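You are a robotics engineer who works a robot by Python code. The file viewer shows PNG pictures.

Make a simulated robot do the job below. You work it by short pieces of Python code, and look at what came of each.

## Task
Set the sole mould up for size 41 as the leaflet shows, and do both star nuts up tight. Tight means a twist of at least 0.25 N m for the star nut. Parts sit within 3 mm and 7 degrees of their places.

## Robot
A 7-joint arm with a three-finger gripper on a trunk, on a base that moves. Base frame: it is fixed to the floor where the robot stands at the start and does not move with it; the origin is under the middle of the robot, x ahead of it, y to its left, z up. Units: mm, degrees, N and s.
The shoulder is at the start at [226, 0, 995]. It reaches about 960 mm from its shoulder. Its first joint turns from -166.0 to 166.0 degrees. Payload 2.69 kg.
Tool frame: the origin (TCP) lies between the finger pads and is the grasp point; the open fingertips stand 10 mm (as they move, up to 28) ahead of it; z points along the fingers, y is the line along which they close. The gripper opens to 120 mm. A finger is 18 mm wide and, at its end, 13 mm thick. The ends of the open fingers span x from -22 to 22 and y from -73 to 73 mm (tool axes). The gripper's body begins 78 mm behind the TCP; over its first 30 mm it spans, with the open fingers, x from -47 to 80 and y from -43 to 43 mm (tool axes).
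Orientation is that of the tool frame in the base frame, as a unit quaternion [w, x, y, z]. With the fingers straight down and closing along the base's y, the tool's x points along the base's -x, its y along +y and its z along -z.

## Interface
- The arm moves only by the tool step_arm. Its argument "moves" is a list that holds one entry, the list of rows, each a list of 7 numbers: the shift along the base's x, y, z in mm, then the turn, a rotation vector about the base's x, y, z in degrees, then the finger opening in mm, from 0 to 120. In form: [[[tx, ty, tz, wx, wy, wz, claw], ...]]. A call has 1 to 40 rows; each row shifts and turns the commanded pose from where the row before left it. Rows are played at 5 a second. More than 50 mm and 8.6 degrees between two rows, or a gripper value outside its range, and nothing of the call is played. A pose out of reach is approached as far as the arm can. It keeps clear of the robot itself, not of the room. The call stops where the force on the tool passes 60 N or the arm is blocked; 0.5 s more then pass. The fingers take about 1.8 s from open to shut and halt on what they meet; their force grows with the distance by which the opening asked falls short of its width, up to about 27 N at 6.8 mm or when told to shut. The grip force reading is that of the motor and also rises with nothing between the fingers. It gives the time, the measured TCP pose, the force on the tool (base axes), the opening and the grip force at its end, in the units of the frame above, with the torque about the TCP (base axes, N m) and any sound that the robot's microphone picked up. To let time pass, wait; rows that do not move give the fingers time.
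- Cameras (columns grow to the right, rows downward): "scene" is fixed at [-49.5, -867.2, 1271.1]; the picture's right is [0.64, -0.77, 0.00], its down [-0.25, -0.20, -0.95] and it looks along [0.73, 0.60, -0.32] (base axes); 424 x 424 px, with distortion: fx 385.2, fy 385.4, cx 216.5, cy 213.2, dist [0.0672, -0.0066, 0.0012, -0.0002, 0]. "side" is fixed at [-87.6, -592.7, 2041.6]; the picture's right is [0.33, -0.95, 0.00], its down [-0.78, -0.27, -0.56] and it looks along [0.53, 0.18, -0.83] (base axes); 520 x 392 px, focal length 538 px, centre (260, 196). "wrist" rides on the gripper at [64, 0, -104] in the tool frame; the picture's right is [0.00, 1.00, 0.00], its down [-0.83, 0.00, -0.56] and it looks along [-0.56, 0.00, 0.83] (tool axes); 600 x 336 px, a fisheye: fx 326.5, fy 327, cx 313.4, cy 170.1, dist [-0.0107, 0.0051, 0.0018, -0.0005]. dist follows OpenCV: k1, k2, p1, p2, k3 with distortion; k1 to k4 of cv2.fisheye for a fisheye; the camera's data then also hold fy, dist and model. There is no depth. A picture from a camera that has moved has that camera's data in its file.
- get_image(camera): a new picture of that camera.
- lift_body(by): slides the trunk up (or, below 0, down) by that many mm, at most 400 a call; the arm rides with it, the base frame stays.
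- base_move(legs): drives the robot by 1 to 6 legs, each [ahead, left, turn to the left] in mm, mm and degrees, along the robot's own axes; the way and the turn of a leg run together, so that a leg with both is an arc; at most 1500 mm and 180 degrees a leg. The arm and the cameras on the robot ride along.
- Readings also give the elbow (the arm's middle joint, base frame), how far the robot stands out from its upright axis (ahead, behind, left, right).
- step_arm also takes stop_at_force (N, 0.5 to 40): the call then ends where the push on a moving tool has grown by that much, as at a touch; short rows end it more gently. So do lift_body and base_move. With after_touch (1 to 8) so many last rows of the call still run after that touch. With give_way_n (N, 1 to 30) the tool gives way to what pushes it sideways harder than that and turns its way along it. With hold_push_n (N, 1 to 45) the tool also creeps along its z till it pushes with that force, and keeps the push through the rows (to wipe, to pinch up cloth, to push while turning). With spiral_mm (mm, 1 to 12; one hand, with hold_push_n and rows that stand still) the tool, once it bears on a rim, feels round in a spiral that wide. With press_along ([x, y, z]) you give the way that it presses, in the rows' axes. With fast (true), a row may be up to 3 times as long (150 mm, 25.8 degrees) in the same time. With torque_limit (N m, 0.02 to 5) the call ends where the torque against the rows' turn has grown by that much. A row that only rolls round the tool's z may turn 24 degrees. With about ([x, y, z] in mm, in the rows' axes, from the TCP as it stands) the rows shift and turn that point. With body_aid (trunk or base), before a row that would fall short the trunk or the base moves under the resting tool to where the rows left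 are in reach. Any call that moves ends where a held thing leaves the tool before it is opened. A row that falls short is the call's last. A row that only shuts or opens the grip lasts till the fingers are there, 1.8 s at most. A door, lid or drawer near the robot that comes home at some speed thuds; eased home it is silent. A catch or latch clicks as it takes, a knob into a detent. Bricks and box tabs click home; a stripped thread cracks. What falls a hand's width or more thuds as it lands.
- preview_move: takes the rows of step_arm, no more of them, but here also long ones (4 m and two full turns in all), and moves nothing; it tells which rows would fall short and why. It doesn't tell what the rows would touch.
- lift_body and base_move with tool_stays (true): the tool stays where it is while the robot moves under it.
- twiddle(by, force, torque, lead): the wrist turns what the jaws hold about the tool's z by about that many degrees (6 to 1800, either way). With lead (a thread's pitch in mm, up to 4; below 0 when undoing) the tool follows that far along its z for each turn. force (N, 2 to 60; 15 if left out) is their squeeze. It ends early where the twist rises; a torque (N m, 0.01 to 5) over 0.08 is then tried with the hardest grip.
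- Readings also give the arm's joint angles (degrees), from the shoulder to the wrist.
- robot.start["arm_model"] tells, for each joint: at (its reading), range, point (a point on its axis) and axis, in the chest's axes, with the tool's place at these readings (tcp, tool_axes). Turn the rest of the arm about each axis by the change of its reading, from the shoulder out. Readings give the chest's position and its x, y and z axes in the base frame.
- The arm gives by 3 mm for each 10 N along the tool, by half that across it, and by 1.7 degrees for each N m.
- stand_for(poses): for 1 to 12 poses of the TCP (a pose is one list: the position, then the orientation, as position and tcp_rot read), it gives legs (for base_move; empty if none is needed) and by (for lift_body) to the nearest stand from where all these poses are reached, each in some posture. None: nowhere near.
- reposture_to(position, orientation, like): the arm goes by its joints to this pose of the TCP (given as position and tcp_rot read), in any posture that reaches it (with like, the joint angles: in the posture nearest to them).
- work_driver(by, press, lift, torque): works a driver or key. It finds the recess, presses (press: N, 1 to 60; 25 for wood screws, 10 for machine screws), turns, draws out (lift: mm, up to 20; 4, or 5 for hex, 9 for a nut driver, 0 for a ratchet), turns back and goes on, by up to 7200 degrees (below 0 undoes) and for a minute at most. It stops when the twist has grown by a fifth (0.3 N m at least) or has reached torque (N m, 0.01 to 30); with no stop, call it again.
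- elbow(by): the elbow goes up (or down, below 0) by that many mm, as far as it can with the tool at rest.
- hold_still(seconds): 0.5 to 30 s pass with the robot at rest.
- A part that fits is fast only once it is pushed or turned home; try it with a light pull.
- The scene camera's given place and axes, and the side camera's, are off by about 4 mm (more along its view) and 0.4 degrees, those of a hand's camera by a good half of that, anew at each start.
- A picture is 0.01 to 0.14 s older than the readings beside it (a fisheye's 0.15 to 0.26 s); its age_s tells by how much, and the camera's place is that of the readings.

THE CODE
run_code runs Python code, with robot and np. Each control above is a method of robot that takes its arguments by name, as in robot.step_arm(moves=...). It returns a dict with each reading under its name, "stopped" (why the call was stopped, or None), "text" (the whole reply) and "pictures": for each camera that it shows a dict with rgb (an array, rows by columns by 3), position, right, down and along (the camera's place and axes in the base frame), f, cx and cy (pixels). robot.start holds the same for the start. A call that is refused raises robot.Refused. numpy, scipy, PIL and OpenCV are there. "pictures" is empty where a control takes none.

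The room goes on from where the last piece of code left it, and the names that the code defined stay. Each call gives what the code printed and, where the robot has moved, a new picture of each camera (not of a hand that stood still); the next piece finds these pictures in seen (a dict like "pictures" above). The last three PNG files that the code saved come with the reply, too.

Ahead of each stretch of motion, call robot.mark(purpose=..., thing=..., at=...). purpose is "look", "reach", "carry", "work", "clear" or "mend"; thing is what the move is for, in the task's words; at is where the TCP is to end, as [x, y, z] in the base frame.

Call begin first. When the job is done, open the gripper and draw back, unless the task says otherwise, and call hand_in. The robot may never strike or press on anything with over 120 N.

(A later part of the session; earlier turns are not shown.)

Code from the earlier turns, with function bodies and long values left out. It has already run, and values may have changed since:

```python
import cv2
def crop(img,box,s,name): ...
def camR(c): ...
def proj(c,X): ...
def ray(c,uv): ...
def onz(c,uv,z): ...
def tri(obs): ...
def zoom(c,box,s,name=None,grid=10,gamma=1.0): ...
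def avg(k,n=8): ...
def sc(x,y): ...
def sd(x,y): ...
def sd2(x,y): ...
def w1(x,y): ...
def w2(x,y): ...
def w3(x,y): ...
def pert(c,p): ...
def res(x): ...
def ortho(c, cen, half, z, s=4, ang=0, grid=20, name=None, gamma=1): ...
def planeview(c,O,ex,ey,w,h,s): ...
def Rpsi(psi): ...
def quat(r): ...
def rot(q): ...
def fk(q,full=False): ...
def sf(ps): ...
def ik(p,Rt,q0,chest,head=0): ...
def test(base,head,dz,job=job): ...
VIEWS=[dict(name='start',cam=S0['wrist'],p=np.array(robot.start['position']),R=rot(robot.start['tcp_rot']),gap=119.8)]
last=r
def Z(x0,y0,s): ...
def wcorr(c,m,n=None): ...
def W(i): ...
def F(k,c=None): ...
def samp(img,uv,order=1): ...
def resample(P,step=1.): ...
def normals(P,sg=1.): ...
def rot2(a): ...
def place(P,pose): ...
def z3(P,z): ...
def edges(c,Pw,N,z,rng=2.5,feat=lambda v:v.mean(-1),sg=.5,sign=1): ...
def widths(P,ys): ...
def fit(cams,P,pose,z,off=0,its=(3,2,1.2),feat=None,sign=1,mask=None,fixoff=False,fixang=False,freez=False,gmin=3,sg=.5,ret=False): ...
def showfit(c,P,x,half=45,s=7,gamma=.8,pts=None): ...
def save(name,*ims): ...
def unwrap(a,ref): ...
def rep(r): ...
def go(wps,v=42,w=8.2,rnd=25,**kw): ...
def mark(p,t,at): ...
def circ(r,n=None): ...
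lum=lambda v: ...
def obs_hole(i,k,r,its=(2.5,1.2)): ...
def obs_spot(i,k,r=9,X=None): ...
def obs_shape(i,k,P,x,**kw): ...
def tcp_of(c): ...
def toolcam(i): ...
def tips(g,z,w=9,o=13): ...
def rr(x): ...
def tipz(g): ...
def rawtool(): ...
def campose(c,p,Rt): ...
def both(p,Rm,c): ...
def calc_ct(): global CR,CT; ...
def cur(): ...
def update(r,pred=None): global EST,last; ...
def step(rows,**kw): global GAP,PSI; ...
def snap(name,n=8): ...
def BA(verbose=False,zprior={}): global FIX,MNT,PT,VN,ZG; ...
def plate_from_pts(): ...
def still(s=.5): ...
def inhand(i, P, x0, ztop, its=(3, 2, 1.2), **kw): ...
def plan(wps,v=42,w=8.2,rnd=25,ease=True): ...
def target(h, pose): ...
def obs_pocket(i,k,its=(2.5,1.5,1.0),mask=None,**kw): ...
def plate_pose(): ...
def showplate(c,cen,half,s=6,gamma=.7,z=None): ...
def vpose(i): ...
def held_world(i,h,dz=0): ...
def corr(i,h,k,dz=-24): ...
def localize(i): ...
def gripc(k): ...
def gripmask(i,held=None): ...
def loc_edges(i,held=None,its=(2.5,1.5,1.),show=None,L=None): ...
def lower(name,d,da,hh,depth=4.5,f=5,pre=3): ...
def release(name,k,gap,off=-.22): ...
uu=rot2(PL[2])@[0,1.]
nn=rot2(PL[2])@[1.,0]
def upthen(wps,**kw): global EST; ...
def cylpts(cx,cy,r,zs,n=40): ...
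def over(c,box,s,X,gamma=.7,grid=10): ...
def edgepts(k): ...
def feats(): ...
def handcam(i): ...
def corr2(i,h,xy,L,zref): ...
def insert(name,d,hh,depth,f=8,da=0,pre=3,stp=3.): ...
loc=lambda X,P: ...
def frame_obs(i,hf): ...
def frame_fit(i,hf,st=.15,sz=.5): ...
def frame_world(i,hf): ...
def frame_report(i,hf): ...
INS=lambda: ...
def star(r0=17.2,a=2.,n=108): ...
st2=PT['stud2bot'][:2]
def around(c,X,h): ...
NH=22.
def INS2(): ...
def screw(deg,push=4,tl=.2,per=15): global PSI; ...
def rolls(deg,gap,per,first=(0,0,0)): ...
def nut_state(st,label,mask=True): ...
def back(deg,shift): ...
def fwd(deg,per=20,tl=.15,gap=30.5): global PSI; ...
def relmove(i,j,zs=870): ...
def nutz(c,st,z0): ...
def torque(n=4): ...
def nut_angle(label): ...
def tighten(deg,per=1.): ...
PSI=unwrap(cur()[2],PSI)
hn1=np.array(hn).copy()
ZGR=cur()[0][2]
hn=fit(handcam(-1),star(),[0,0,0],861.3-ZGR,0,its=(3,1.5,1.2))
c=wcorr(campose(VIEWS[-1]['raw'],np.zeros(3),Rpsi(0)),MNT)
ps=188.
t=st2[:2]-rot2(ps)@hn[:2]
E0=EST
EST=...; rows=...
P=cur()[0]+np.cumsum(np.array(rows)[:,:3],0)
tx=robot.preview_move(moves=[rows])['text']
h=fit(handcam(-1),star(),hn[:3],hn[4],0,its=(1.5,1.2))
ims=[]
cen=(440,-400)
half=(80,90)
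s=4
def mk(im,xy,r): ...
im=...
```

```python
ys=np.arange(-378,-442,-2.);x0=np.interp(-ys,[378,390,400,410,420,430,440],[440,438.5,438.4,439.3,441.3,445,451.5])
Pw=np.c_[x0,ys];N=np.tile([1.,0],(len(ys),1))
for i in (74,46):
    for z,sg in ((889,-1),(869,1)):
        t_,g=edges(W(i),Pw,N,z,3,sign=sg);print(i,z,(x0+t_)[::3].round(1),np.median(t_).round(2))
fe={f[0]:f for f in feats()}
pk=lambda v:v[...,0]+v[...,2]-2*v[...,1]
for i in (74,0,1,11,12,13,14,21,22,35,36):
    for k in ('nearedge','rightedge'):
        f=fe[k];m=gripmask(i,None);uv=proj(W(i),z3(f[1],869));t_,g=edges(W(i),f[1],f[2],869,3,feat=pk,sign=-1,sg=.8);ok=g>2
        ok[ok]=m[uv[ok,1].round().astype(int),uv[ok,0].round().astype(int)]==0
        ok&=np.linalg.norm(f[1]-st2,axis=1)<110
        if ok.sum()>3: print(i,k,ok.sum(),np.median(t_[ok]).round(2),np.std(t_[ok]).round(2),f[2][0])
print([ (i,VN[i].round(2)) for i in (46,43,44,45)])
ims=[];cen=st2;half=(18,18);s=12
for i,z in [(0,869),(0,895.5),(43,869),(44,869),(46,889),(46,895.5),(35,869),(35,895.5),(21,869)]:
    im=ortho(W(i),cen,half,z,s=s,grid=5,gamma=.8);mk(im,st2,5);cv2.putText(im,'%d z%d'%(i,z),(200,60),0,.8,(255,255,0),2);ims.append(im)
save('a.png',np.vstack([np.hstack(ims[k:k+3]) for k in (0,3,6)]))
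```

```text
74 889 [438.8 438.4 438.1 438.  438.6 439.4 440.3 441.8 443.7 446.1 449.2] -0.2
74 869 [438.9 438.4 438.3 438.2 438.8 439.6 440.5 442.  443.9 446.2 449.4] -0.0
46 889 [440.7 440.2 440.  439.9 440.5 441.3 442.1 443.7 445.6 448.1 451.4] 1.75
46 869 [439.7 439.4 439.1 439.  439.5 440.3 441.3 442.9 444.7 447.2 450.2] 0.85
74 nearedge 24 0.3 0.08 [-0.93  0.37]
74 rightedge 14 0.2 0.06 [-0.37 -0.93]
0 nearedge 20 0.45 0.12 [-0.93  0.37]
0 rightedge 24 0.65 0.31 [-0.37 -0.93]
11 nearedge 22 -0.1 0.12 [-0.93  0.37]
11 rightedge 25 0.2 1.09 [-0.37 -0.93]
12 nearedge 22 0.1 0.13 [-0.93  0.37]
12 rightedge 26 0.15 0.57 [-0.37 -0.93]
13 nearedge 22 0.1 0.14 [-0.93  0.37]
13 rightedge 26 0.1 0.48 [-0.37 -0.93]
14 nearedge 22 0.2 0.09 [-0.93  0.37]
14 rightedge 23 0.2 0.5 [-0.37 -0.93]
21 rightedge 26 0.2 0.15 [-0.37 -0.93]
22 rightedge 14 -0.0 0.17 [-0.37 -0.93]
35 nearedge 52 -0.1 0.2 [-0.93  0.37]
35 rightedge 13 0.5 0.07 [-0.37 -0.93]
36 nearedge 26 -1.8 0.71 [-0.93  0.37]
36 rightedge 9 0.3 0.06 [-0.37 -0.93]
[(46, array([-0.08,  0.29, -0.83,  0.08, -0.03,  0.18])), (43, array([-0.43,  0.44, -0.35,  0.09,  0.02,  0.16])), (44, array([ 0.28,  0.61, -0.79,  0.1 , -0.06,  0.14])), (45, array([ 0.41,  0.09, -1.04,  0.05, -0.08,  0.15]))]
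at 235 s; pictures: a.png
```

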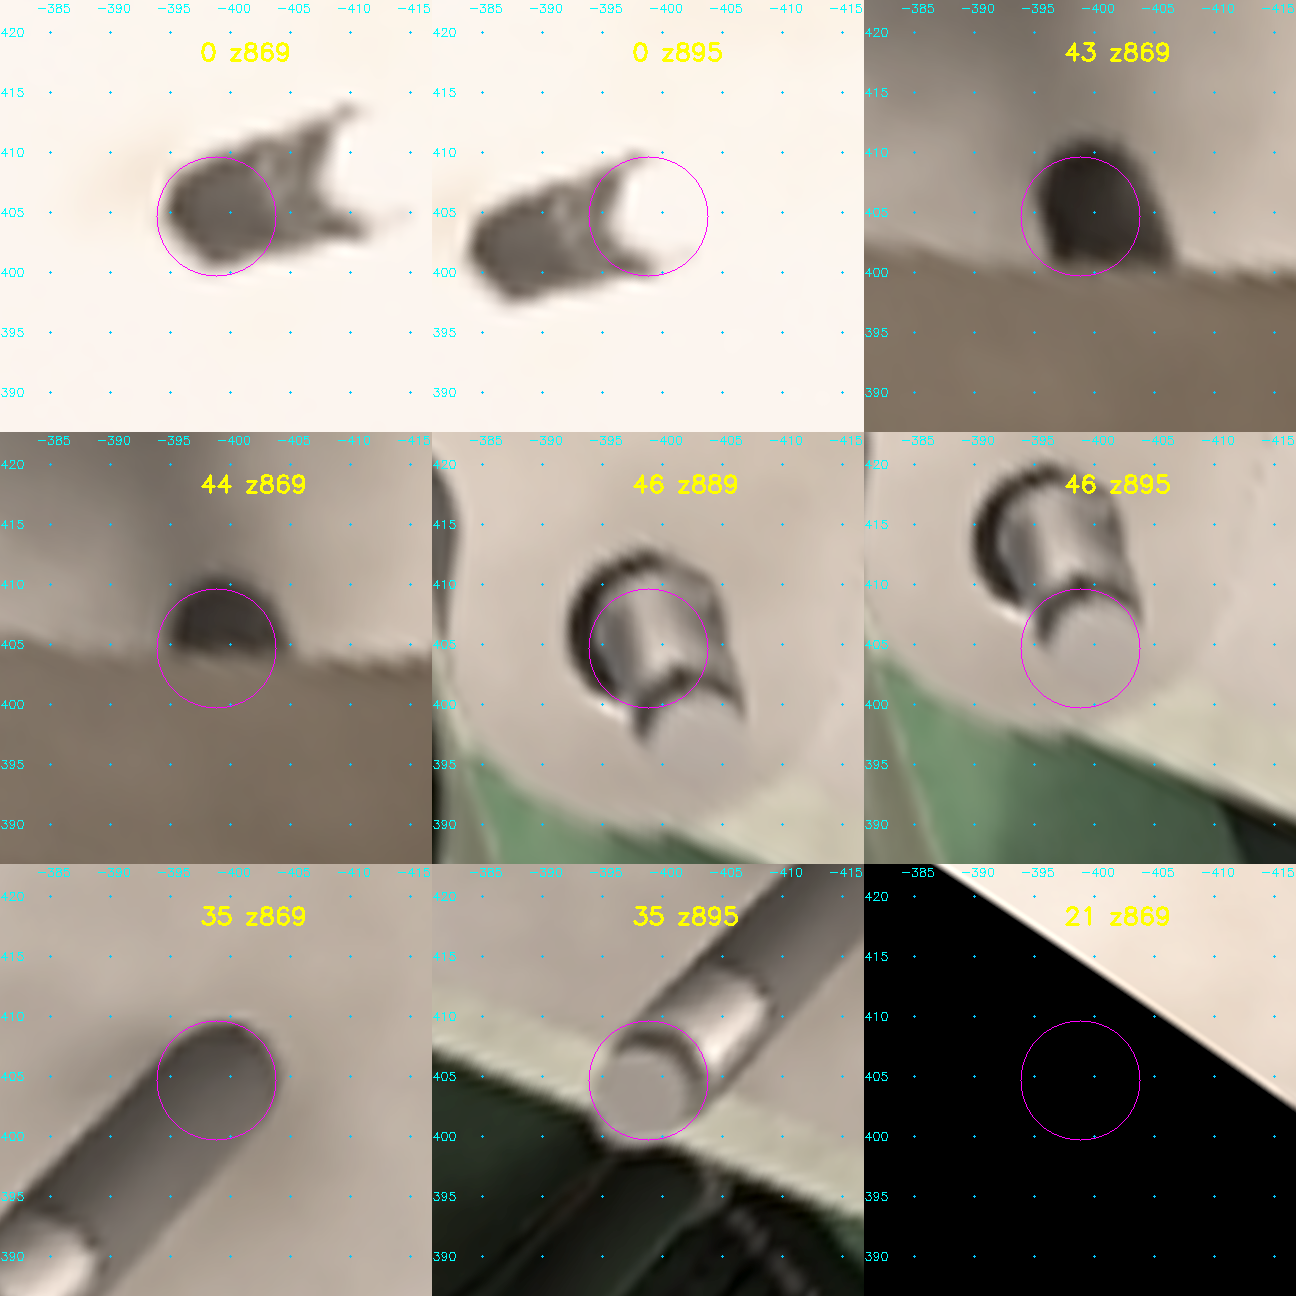

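```python
st2=np.array([404.85,-399.0]);hn=np.array(h)
def INS2(): return [f for f in feats() if f[0] in ('heel','plug','mid','far','near','toe','faredge','leftedge','rightedge','nearedge')]
d,hh=corr2(-1,hn,st2,NH,895.5)
insert('star nut',d*.8,hh,6,f=5,stp=1.5);h=nut_state(st2,'nut2 in')
```

```text
bottom [ 403.4  -396.9   901.45] above 6.0 corr [ 1.45 -2.1 ]
t 236.4 pos [ 405.06 -400.26  930.38] psi 187.82 tilt [-0.28  0.01] F [-2.0, 2.5, -0.3] T [0.15, 0.04, -0.01] gap 32.9 27.0 
   q [38.7, 109.9, 73.0, 122.2, 63.9, 92.7, -152.9] elb [682.7, -170.1, 1132.1] trunk [-577.0, 37.0] STOP stopped in row 6: the force on the tool changed by as much as was asked; the commanded pose now lies on the row's line, as far along as the tool got
   >> joints allow a turn about the tool's z of: [330.0, -20.0]
   >> stopped in row 6: the force on the tool changed by as much as was asked; the commanded pose now lies on the row's line, as far along as the tool got
t 236.9 pos [ 405.05 -400.26  930.38] psi 187.82 tilt [-0.28  0.01] F [-1.3, 2.1, 0.1] T [0.12, 0.09, 0.03] gap 32.9 26.8 
   q [38.7, 109.9, 73.0, 122.2, 63.9, 92.7, -152.9] elb [682.7, -170.1, 1132.1] trunk [-577.0, 37.0] STOP None
   >> mean force: [-2.21, 2.91, -0.07]
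view 75 star nut in
view 76 nut2 in
loc 76 [-0.11  0.81 -0.21  0.08  0.01 -0.01] pts 87 med px 0.16
fit [  0.46  -0.14   0.1   -0.1  -13.67] n 96 of 108 med 0.108
fit [  0.1   -0.12   0.21  -0.1  -13.08] n 96 of 108 med 0.135
tcp [ 404.92 -399.29  930.17] nut bottom [ 404.63 -399.13  895.09] off [-0.22 -0.13]
at 237 s; pictures: scene, wrist, side
```

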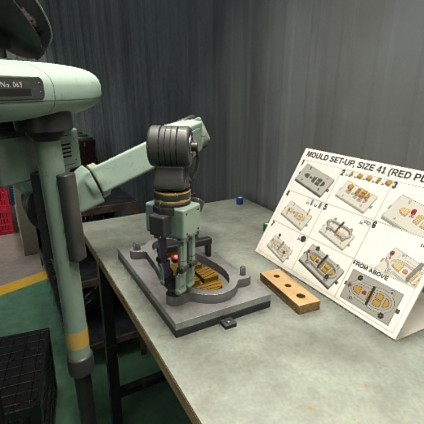

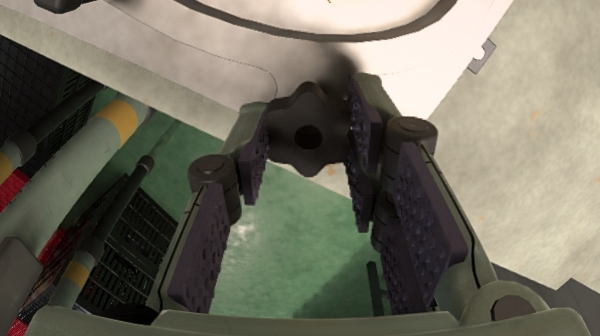

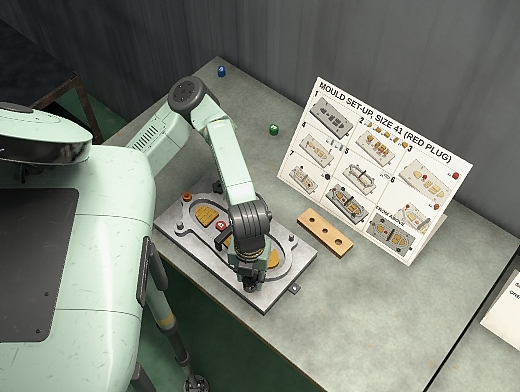

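```python
mark('work','star nut',[405,-399,925])
hn=np.array([.4,-.14,.1,-.1,-13.67])
p,Rm,ps=cur();off=(Rm*Rpsi(0).inv()).apply([hn[0],hn[1],0]);P0=PSI;q0=last['joint angles'][6]
rows=[[0,0,0,0,0,-15,0] for k in range(19)]
for k in range(2): rows[k][0]=-.17;rows[k][1]=.22
r=step(rows,hold_push_n=4,torque_limit=.2,about=[float(off[0]),float(off[1]),0.])
PSI=unwrap(cur()[2],P0-(last['joint angles'][6]-q0));print(PSI);print(r['text'][-500:])
h=nut_state(st2,'nut2 turn1')
```

```text
t 241.2 pos [ 405.78 -399.81  929.3 ] psi -97.04 tilt [-0.09 -0.08] F [-1.1, 0.8, 0.7] T [0.0, -0.01, 0.03] gap 32.9 26.7 
   q [48.7, 86.7, 60.5, 122.5, 76.0, 116.4, 122.9] elb [676.8, -229.3, 995.6] trunk [-577.0, 37.0] STOP None
   >> joints allow a turn about the tool's z of: [40.0, -310.0]
-97.04262005163243
ontact_force: [-1.1, 0.8, 0.7]
wrist_torque: [0.0, -0.01, 0.03]
finger_gap: 32.9
finger_force: 26.7
joint angles: [48.7, 86.7, 60.5, 122.5, 76.0, 116.4, 122.9]
elbow: [676.8, -229.3, 995.6]
joints allow a turn about the tool's z of: [40.0, -310.0]
trunk travel left (down, up): [-577.0, 37.0]
robot x, y, heading: [165.3, -102.2, 19.5]
stands out: [515.0, 306.0, 306.0, 410.0]
chest position: [282.6, -59.9, 999.7]
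chest axes: [[0.9426, 0.334, 0.0], [-0.334, 0.9426, -0.0002], [-0.0001, 0.0002, 1.0]]
view 77 nut2 turn1
loc 77 [-0.59  0.38 -0.84  0.07  0.08 -0.01] pts 147 med px 0.58
fit [  0.39  -0.07   0.18  -0.1  -13.67] n 108 of 108 med 0.096
fit [  0.32  -0.06   0.16  -0.1  -13.54] n 108 of 108 med 0.081
tcp [ 405.04 -399.31  928.39] nut bottom [ 404.83 -399.63  892.86] off [-0.02 -0.63]
at 241 s; pictures: scene, wrist, side
```

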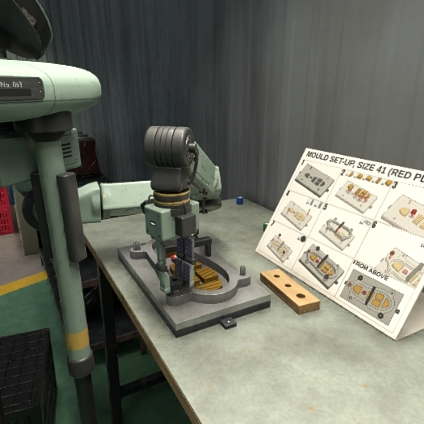

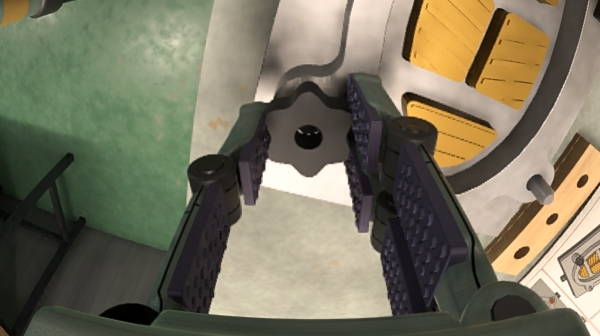

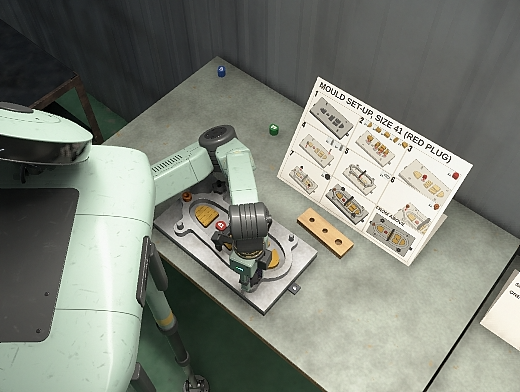

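```python
step([[0,0,1.2,0,0,0,0],[0,0,0,0,0,0,0],[0,0,0,0,0,0,0],[0,0,0,0,0,0,0]],stop_at_force=6);h=nut_state(st2,'nut2 pull')
```

```text
meas-pred [ 0.01 -0.03 -1.23] [-0.02  0.03  0.  ]
t 242.2 pos [ 405.79 -399.83  929.82] psi -97.04 tilt [-0.1  -0.08] F [-3.2, -2.5, -1.3] T [-0.04, 0.02, -0.04] gap 32.9 26.6 
   q [48.0, 87.3, 61.3, 122.7, 75.9, 115.3, 123.3] elb [678.7, -226.5, 1001.3] trunk [-576.0, 37.0] STOP None
   >> mean force: [-2.42, -1.85, -0.43]
   >> joints allow a turn about the tool's z of: [40.0, -310.0]
view 78 nut2 pull
loc 78 [-0.47  0.47 -0.57  0.08  0.08 -0.  ] pts 331 med px 0.3
fit [  0.4   -0.08   0.23  -0.1  -13.67] n 108 of 108 med 0.093
fit [  0.33  -0.07   0.22  -0.1  -13.55] n 108 of 108 med 0.081
tcp [ 405.17 -399.22  929.18] nut bottom [ 404.95 -399.55  893.63] off [ 0.1  -0.55]
at 242 s; pictures: scene, wrist, side
```

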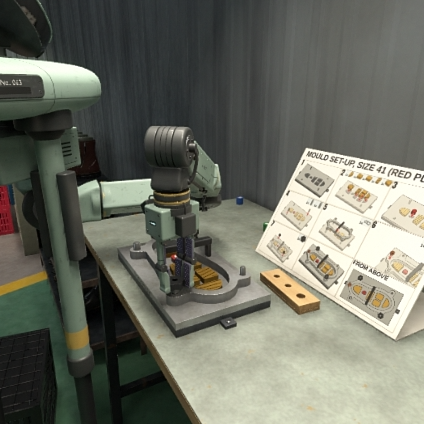

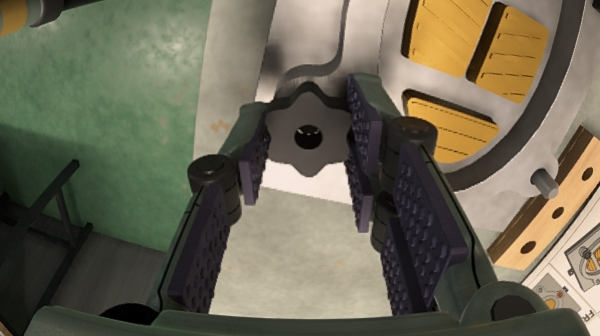

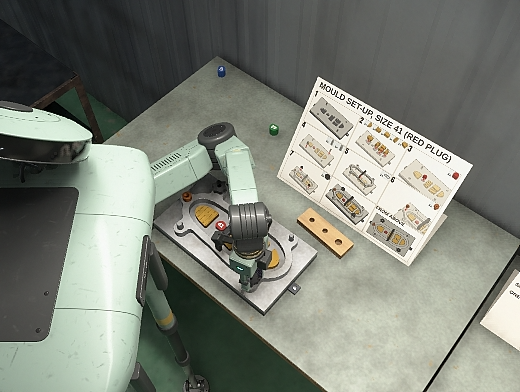

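```python
step([[0,0,1.5,0,0,0,0],[0,0,0,0,0,0,0],[0,0,0,0,0,0,0],[0,0,0,0,0,0,0]],stop_at_force=6);h=nut_state(st2,'nut2 pull2')
```

```text
meas-pred [ 0.01 -0.02 -2.03] [ 0.02 -0.01  0.01]
t 243.2 pos [ 405.79 -399.85  930.21] psi -97.03 tilt [-0.09 -0.08] F [-0.5, -1.4, -2.7] T [-0.04, 0.01, -0.01] gap 32.9 27.0 
   q [47.3, 89.0, 62.2, 122.6, 75.0, 113.6, 123.7] elb [679.0, -220.8, 1010.0] trunk [-576.0, 37.0] STOP None
   >> mean force: [-0.27, -0.3, -2.05]
   >> joints allow a turn about the tool's z of: [40.0, -310.0]
view 79 nut2 pull2
loc 79 [-0.48  0.53 -0.79  0.09  0.05 -0.02] pts 329 med px 0.31
fit [  0.38  -0.09   0.26  -0.1  -13.67] n 108 of 108 med 0.098
fit [  0.34  -0.09   0.25  -0.1  -13.58] n 108 of 108 med 0.082
tcp [ 405.2  -399.15  929.32] nut bottom [ 404.98 -399.47  893.74] off [ 0.13 -0.47]
at 243 s; pictures: scene, wrist, side
```

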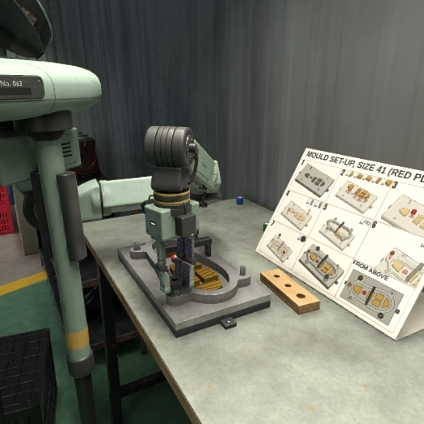

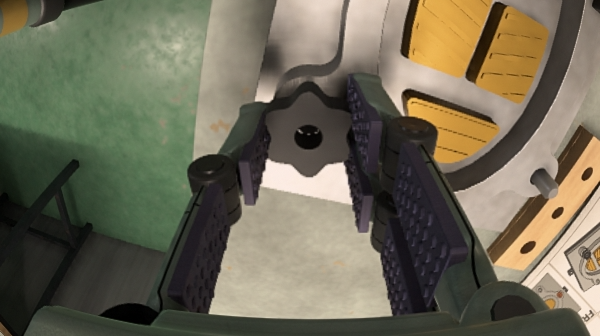

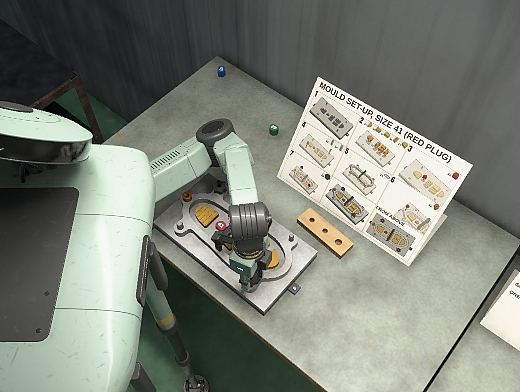

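```python
back(240,(-.1,.3,-3.0));print(PSI);h=nut_state(st2,'nut2 open')
```

```text
meas-pred [-0.57  0.71  0.69] [-0.23 -0.02  0.52]
t 246.7 pos [ 405.12 -398.83  927.89] psi 143.49 tilt [ 0.   -0.11] F [0.1, 0.6, -0.6] T [0.0, 0.01, -0.01] gap 48.2 0.2 
   q [38.6, 109.8, 73.3, 122.8, 64.5, 92.4, -108.8] elb [681.9, -167.1, 1130.3] trunk [-576.0, 37.0] STOP None
   >> joints allow a turn about the tool's z of: [280.0, -70.0]
143.48926404004968
view 80 nut2 open
loc 80 [ 0.98 -0.36  0.23 -0.02 -0.08 -0.09] pts 222 med px 0.5
fit [  1.28   0.53   2.46  -0.1  -13.67] n 106 of 108 med 0.335
fit [ -0.83   0.63   2.33  -0.1  -10.39] n 106 of 108 med 0.118
tcp [ 406.3  -399.15  928.04] nut bottom [ 406.64 -400.23  895.66] off [ 1.79 -1.23]
at 247 s; pictures: scene, wrist, side
```

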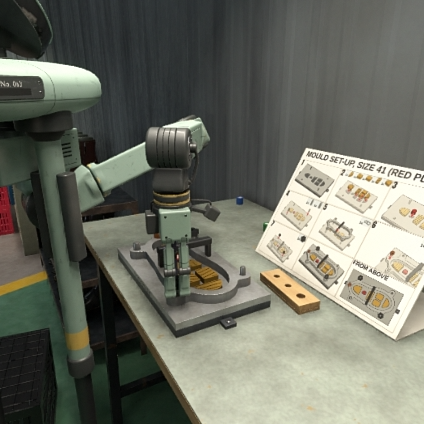

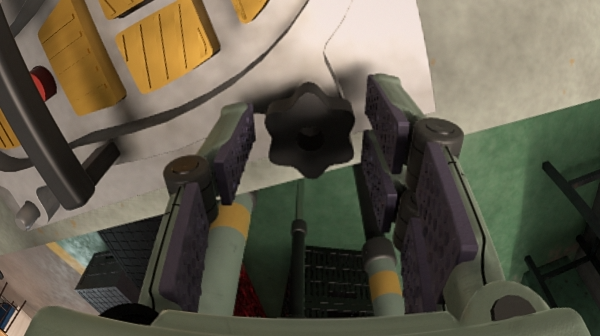

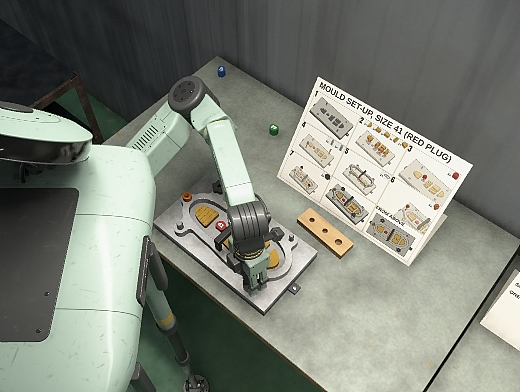

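```python
hn=np.array([0,0,0,-.1,-11.5])
r=fwd(210)
if not r['stopped']:
    back(240,(0,0,-.5));r=fwd(240)
h=nut_state(st2,'nut2 s3')
```

```text
meas-pred [ 0.15 -0.24 -0.83] [-0.01  0.01 -0.48]
t 250.3 pos [ 405.2  -398.97  926.94] psi -66.75 tilt [0.04 0.09] F [-1.3, -2.4, 1.0] T [-0.04, 0.09, 0.04] gap 32.9 6.7 
   q [41.5, 102.2, 69.7, 122.5, 68.5, 100.0, 98.4] elb [688.6, -187.0, 1086.4] trunk [-576.0, 37.0] STOP None
   >> joints allow a turn about the tool's z of: [70.0, -280.0]
turned 210.23848030137867
   meas-pred [ 0.24  0.03 -1.  ] [-0.19  0.18 -0.17]
t 253.5 pos [ 405.33 -398.95  925.89] psi 173.17 tilt [-0.03 -0.18] F [-0.3, -0.1, 0.5] T [0.02, -0.02, -0.01] gap 48.2 0.1 
   q [38.4, 110.0, 73.5, 122.9, 64.6, 91.9, -138.2] elb [680.5, -164.7, 1133.7] trunk [-576.0, 37.0] STOP None
   >> joints allow a turn about the tool's z of: [310.0, -40.0]
   meas-pred [ 0.59 -0.74  0.87] [-0.03  0.32 -0.33]
t 257.1 pos [ 405.66 -399.36  925.87] psi -67.00 tilt [0.01 0.05] F [-1.5, 0.1, 0.2] T [-0.06, -0.03, 0.0] gap 32.6 7.7 
   q [41.1, 102.8, 70.2, 122.7, 68.2, 99.0, 98.9] elb [687.2, -187.7, 1092.2] trunk [-576.0, 37.0] STOP None
   >> joints allow a turn about the tool's z of: [70.0, -280.0]
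turned 240.16367345343872
view 81 nut2 s3
loc 81 [ 0.59  1.07  0.21  0.1  -0.06  0.1 ] pts 208 med px 0.63
fit [  0.22  -0.12   0.42  -0.1  -11.5 ] n 107 of 108 med 0.104
fit [  0.01  -0.14   0.45  -0.1  -11.14] n 106 of 108 med 0.118
tcp [ 406.46 -398.07  926.  ] nut bottom [ 406.38 -398.05  892.86] off [1.53 0.95]
at 257 s; pictures: scene, wrist, side
```

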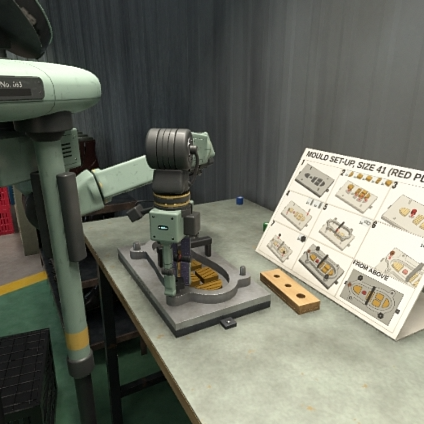

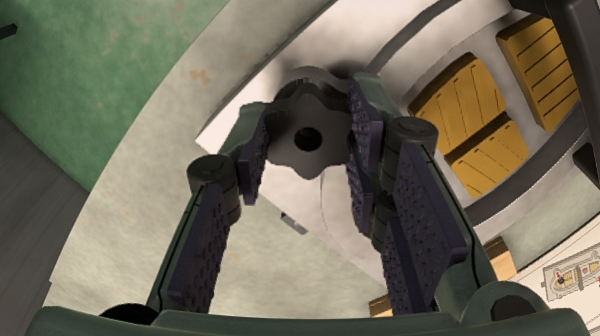

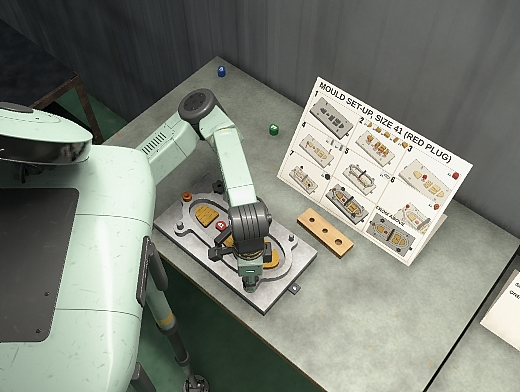

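```python
for k in range(3):
    p=cur()[0];dxy=np.clip((np.array([405.4,-399.2])-p[:2])*.6,-.4,.4)
    back(240,(dxy[0],dxy[1],-.5));r=fwd(240)
    if r['stopped']: break
    if np.linalg.norm(r['contact_force'])>7 or r['position'][2]<921: break
h=nut_state(st2,'nut2 s6')
```

```text
meas-pred [-0.48 -0.11  0.63] [-0.34  0.1   0.41]
t 260.6 pos [ 405.02 -399.37  926.  ] psi 173.41 tilt [-0.07 -0.37] F [-0.3, -0.1, 0.0] T [0.04, 0.0, -0.01] gap 48.4 0.1 
   q [38.0, 111.5, 74.2, 122.9, 63.7, 90.6, -138.0] elb [678.8, -163.1, 1140.6] trunk [-576.0, 37.0] STOP None
   >> joints allow a turn about the tool's z of: [310.0, -40.0]
   meas-pred [-0.06  0.05 -1.18] [-0.08  0.34 -0.59]
t 264.2 pos [ 404.96 -399.32  924.31] psi -67.18 tilt [0.02 0.04] F [-1.3, -1.3, -0.2] T [-0.03, 0.08, 0.06] gap 32.7 7.6 
   q [41.1, 102.7, 70.3, 122.8, 68.4, 99.0, 98.8] elb [690.0, -185.2, 1091.5] trunk [-576.0, 37.0] STOP None
   >> joints allow a turn about the tool's z of: [70.0, -280.0]
turned 240.59375424244342
   meas-pred [-0.05  0.27  1.05] [-0.29 -0.04  0.38]
t 267.6 pos [ 405.2  -399.1   924.39] psi 173.01 tilt [ 0.05 -0.18] F [0.1, -0.6, 0.6] T [-0.01, -0.01, -0.02] gap 48.4 0.0 
   q [38.3, 110.5, 73.8, 123.1, 64.4, 91.4, -138.4] elb [683.6, -166.0, 1135.8] trunk [-576.0, 37.0] STOP None
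   >> joints allow a turn about the tool's z of: [310.0, -40.0]
   meas-pred [-0.26 -0.84 -0.31] [-0.05  0.23 -0.31]
t 271.4 pos [ 405.05 -399.57  923.72] psi -67.15 tilt [0.02 0.1 ] F [-5.0, -3.1, 0.7] T [-0.01, 0.02, 0.02] gap 32.7 5.9 
   q [41.3, 102.1, 70.1, 122.7, 68.7, 99.5, 98.9] elb [691.4, -188.9, 1086.0] trunk [-576.0, 37.0] STOP None
   >> joints allow a turn about the tool's z of: [70.0, -280.0]
turned 240.1531091631085
   meas-pred [ 1.22  1.06 -0.97] [-0.07  0.1   0.12]
t 275.3 pos [ 405.93 -398.76  922.69] psi 172.91 tilt [ 0.03 -0.1 ] F [-0.2, -0.4, 0.7] T [0.03, -0.02, -0.04] gap 48.5 0.0 
   q [38.6, 109.4, 73.7, 123.1, 65.1, 92.2, -138.5] elb [682.9, -169.4, 1128.4] trunk [-576.0, 37.0] STOP None
   >> joints allow a turn about the tool's z of: [310.0, -40.0]
t 279.3 pos [ 405.69 -399.3   921.19] psi 299.19 tilt [0.2  0.08] F [-0.3, 1.0, 0.4] T [0.05, -0.04, -0.22] gap 33.0 7.8 
   q [41.2, 102.7, 70.7, 122.9, 68.6, 98.9, 92.4] elb [687.7, -186.8, 1090.6] trunk [-576.0, 37.0] STOP stopped in row 15: the torque grew by the amount asked; the commanded pose is now the measured one
   >> joints allow a turn about the tool's z of: [80.0, -270.0]
   >> stopped in row 15: the torque grew by the amount asked; the commanded pose is now the measured one
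turned 233.72046698437873
view 82 nut2 s6
loc 82 [-0.68 -0.74 -0.13 -0.07  0.07 -0.19] pts 345 med px 0.37
fit [  0.32  -0.08  -0.18  -0.1  -11.5 ] n 104 of 108 med 0.12
fit [ -0.24  -0.13  -0.23  -0.1  -10.55] n 104 of 108 med 0.085
tcp [ 404.69 -400.28  921.09] nut bottom [ 404.53 -400.13  888.54] off [-0.32 -1.13]
at 279 s; pictures: scene, wrist, side
```

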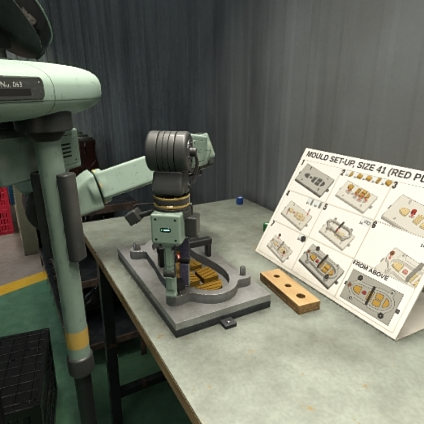

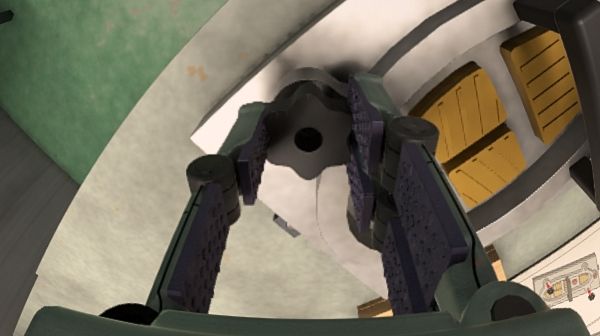

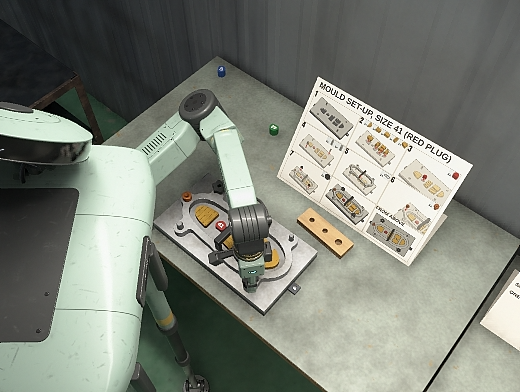

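```python
hn=np.array([0,-.1,0,-.1,-10.8])
a0=nut_angle('pre')
r=step([[0,0,0,0,0,0,0]]+[[0,0,0,0,0,-1.,0]]*6)
T=torque(3);a=nut_angle('t')
```

```text
view 83 pre
loc 83 [-0.7  -0.75 -0.11 -0.07  0.07 -0.19] pts 345 med px 0.36
fit [  0.02  -0.09  -0.19  -0.1  -11.  ] n 103 of 108 med 0.1
   nut angle -61.18
   meas-pred [-0.69 -0.53  0.19] [0.08 0.1  1.63]
t 281.1 pos [ 405.   -399.84  921.38] psi -65.18 tilt [0.1  0.13] F [-0.5, 0.4, 0.6] T [0.02, 0.03, 0.39] gap 33.2 25.4 
   q [41.4, 102.1, 70.3, 122.8, 68.9, 99.5, 96.5] elb [687.0, -189.2, 1085.9] trunk [-576.0, 37.0] STOP None
   >> joints allow a turn about the tool's z of: [80.0, -280.0]
   torque [0.37 0.22 0.16] [ 0.07 -0.01  0.25] gap 33.2 25.5 psi -65.88
view 84 t
loc 84 [-0.45 -0.14 -0.05 -0.03  0.03  0.04] pts 368 med px 0.31
fit [ -0.07  -0.1    0.48  -0.1  -11.  ] n 106 of 108 med 0.104
   nut angle -65.36
at 283 s; pictures: scene, wrist, side
```

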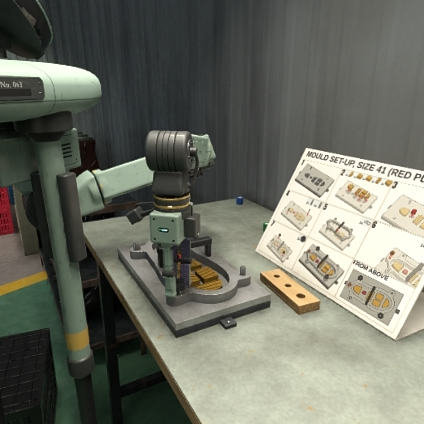

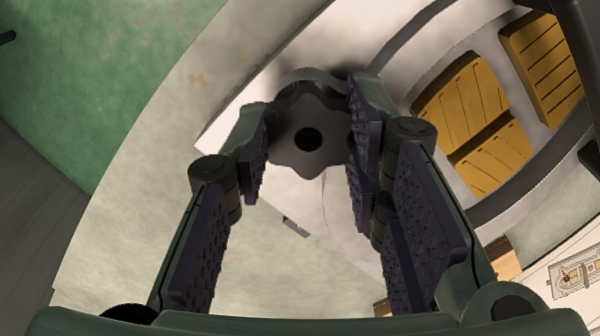

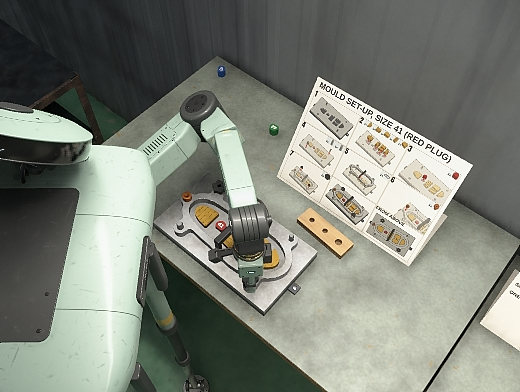

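```python
r,T,a=tighten(4)
```

```text
meas-pred [ 0.44 -0.61  0.06] [-0.03  0.1   0.76]
t 283.7 pos [ 405.86 -399.91  921.97] psi -69.12 tilt [0.08 0.18] F [-0.7, -0.6, 0.3] T [0.07, 0.14, 0.58] gap 33.2 25.5 
   q [40.4, 105.0, 71.8, 122.8, 67.4, 96.6, 101.7] elb [690.0, -180.1, 1101.7] trunk [-576.0, 37.0] STOP None
   >> joints allow a turn about the tool's z of: [70.0, -280.0]
   torque [0.51 0.27] [0.05 0.08 0.39] gap 33.2 25.2 psi -69.49
view 85 t
loc 85 [-0.55 -0.04  0.08 -0.02  0.01 -0.01] pts 312 med px 0.36
fit [ -0.14  -0.06   0.8   -0.1  -11.  ] n 104 of 108 med 0.106
   nut angle -68.70
at 285 s; pictures: scene, wrist, side
```

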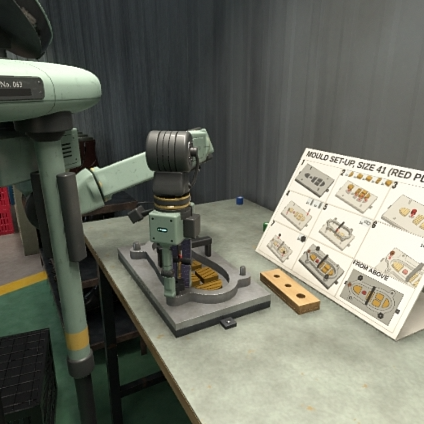

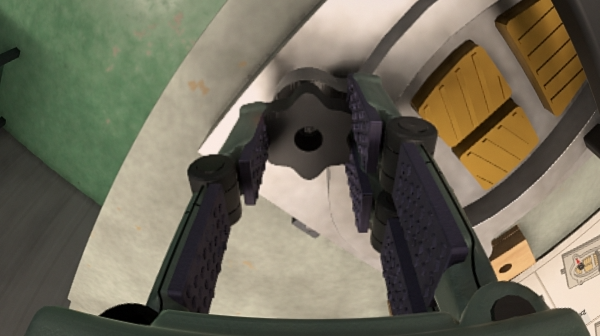

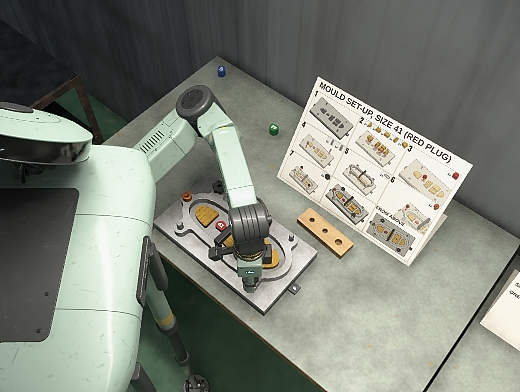

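```python
T=torque(6);a=nut_angle('rest')
```

```text
torque [0.39 0.28 0.21 0.27 0.24 0.12] [-0.01  0.04  0.25] gap 33.2 25.2 psi -69.92
view 86 rest
loc 86 [-0.73  0.22 -0.05 -0.    0.04  0.02] pts 312 med px 0.31
fit [ -0.14  -0.08   0.87  -0.1  -11.  ] n 105 of 108 med 0.098
   nut angle -69.02
at 288 s; pictures: scene, wrist, side
```

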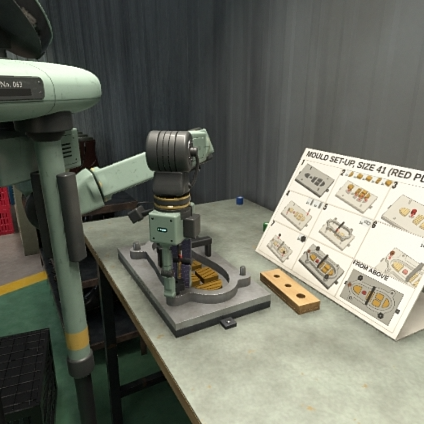

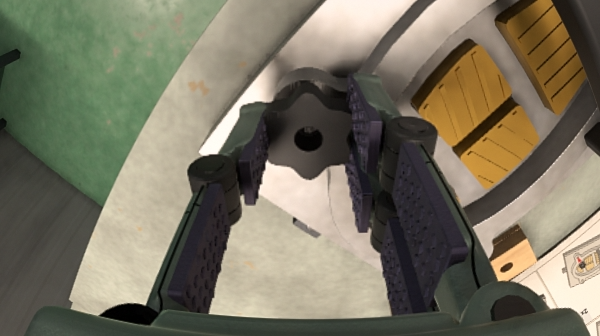

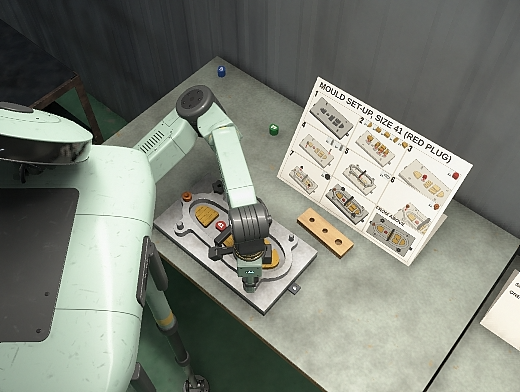

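```python
r,T,a=tighten(4);print(r['text'][:400]);T=torque(3);a=nut_angle('rest')
```

```text
meas-pred [ 0.53 -0.33 -0.76] [-0.03 -0.01  0.88]
t 288.8 pos [ 406.41 -399.98  921.14] psi -73.04 tilt [0.08 0.07] F [0.9, -2.3, 0.5] T [0.01, 0.08, 0.74] gap 32.9 25.7 
   q [40.6, 104.4, 71.5, 122.9, 67.7, 97.2, 105.2] elb [689.1, -181.6, 1102.7] trunk [-576.0, 37.0] STOP None
   >> joints allow a turn about the tool's z of: [70.0, -280.0]
   torque [0.55 0.49] [-0.04 -0.04  0.52] gap 32.9 25.9 psi -73.38
view 87 t
loc 87 [-0.63  0.24  0.09 -0.01  0.03  0.  ] pts 338 med px 0.32
fit [ -0.11  -0.02   1.26  -0.1  -11.  ] n 103 of 108 med 0.1
   nut angle -72.13
t: 288.8
position: [406.5, -399.6, 921.1]
tcp_rot: [0.0, 0.595, 0.804, 0.001]
contact_force: [0.9, -2.3, 0.5]
wrist_torque: [0.01, 0.08, 0.74]
finger_gap: 32.9
finger_force: 25.7
joint angles: [40.6, 104.4, 71.5, 122.9, 67.7, 97.2, 105.2]
elbow: [689.1, -181.6, 1102.7]
joints allow a turn about the tool's z of: [70.0, -280.0]
trunk travel left (down, up): [-576.0, 37.0]
robot x, y, heading: [165.3
   torque [0.36 0.58 0.42] [-0.06 -0.03  0.45] gap 32.9 25.8 psi -73.73
view 88 rest
loc 88 [-0.62  0.11 -0.2  -0.01  0.04  0.01] pts 339 med px 0.35
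fit [ -0.09  -0.01   1.4   -0.1  -11.  ] n 106 of 108 med 0.102
   nut angle -72.33
at 291 s; pictures: scene, wrist, side
```

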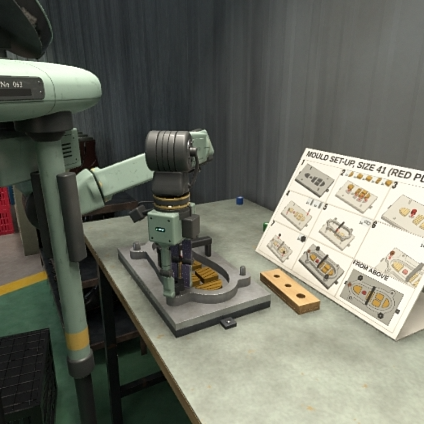

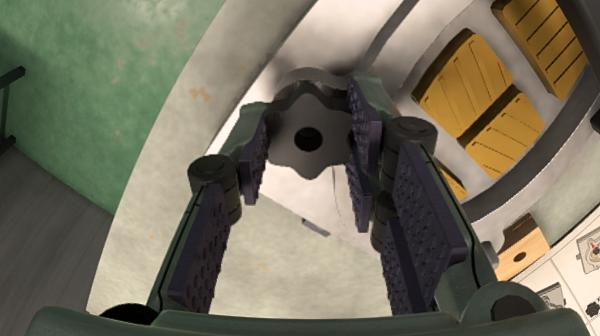

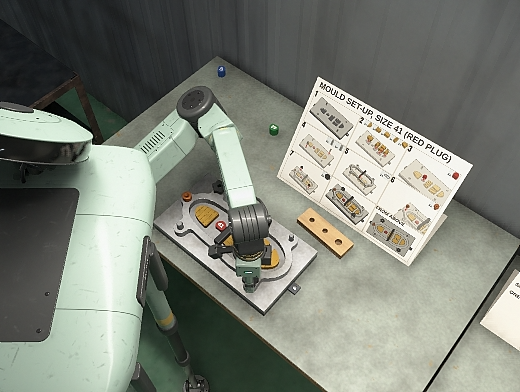

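```python
p=cur()[0];PSI=unwrap(cur()[2],-74)
mark('clear','star nut',[400,-375,1075])
step([[0,0,0,0,0,0,48]])
step(upthen([[p[0],p[1],975,PSI+5,48],[400,-375,1075,5,60]]));still()
v=snap('final');loc_edges(-1,None,L=INS2(),show='b.png')
save('a.png',ortho(W(-1),(517,-316),(150,230),889,s=3,ang=-21.57,grid=0,gamma=.8))
```

```text
meas-pred [-1.82  0.05  0.27] [-0.05 -0.06 -0.52]
t 292.1 pos [ 403.87 -399.5   922.36] psi -74.25 tilt [ 0.18 -0.01] F [-0.1, 0.8, -0.2] T [-0.04, -0.01, 0.0] gap 48.1 0.0 
   q [40.6, 104.3, 71.4, 123.1, 67.8, 97.3, 106.2] elb [688.1, -183.6, 1098.5] trunk [-576.0, 37.0] STOP None
   >> mean force: [0.66, -1.4, 0.05]
   >> joints allow a turn about the tool's z of: [70.0, -280.0]
14 every row is in reach
   meas-pred [ 0.74  0.84 -1.07] [-0.32  0.1  -0.11]
t 295.4 pos [ 400.41 -374.54 1074.41] psi 4.95 tilt [-0.05 -0.16] F [-0.7, 0.0, 0.5] T [0.01, -0.02, -0.03] gap 58.8 0.0 
   q [37.3, 119.0, 57.1, 111.1, 49.9, 105.3, 31.8] elb [658.5, -145.7, 1191.9] trunk [-576.0, 37.0] STOP None
   >> joints allow a turn about the tool's z of: [140.0, -200.0]
t 295.9 pos [ 401.05 -374.05 1074.23] psi 4.79 tilt [-0.05 -0.25] F [0.1, -0.5, 0.1] T [-0.01, 0.0, 0.04] gap 58.8 0.0 
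   q [37.3, 119.0, 57.0, 111.1, 49.9, 105.4, 31.9] elb [658.5, -145.7, 1191.9] trunk [-576.0, 37.0] STOP None
   >> mean force: [0.21, 0.33, 0.03]
view 89 final
loc 89 [ 0.4   0.15  0.03  0.02 -0.07 -0.06] pts 615 med px 0.2
at 296 s; pictures: scene, wrist, side, b.png, a.png
```

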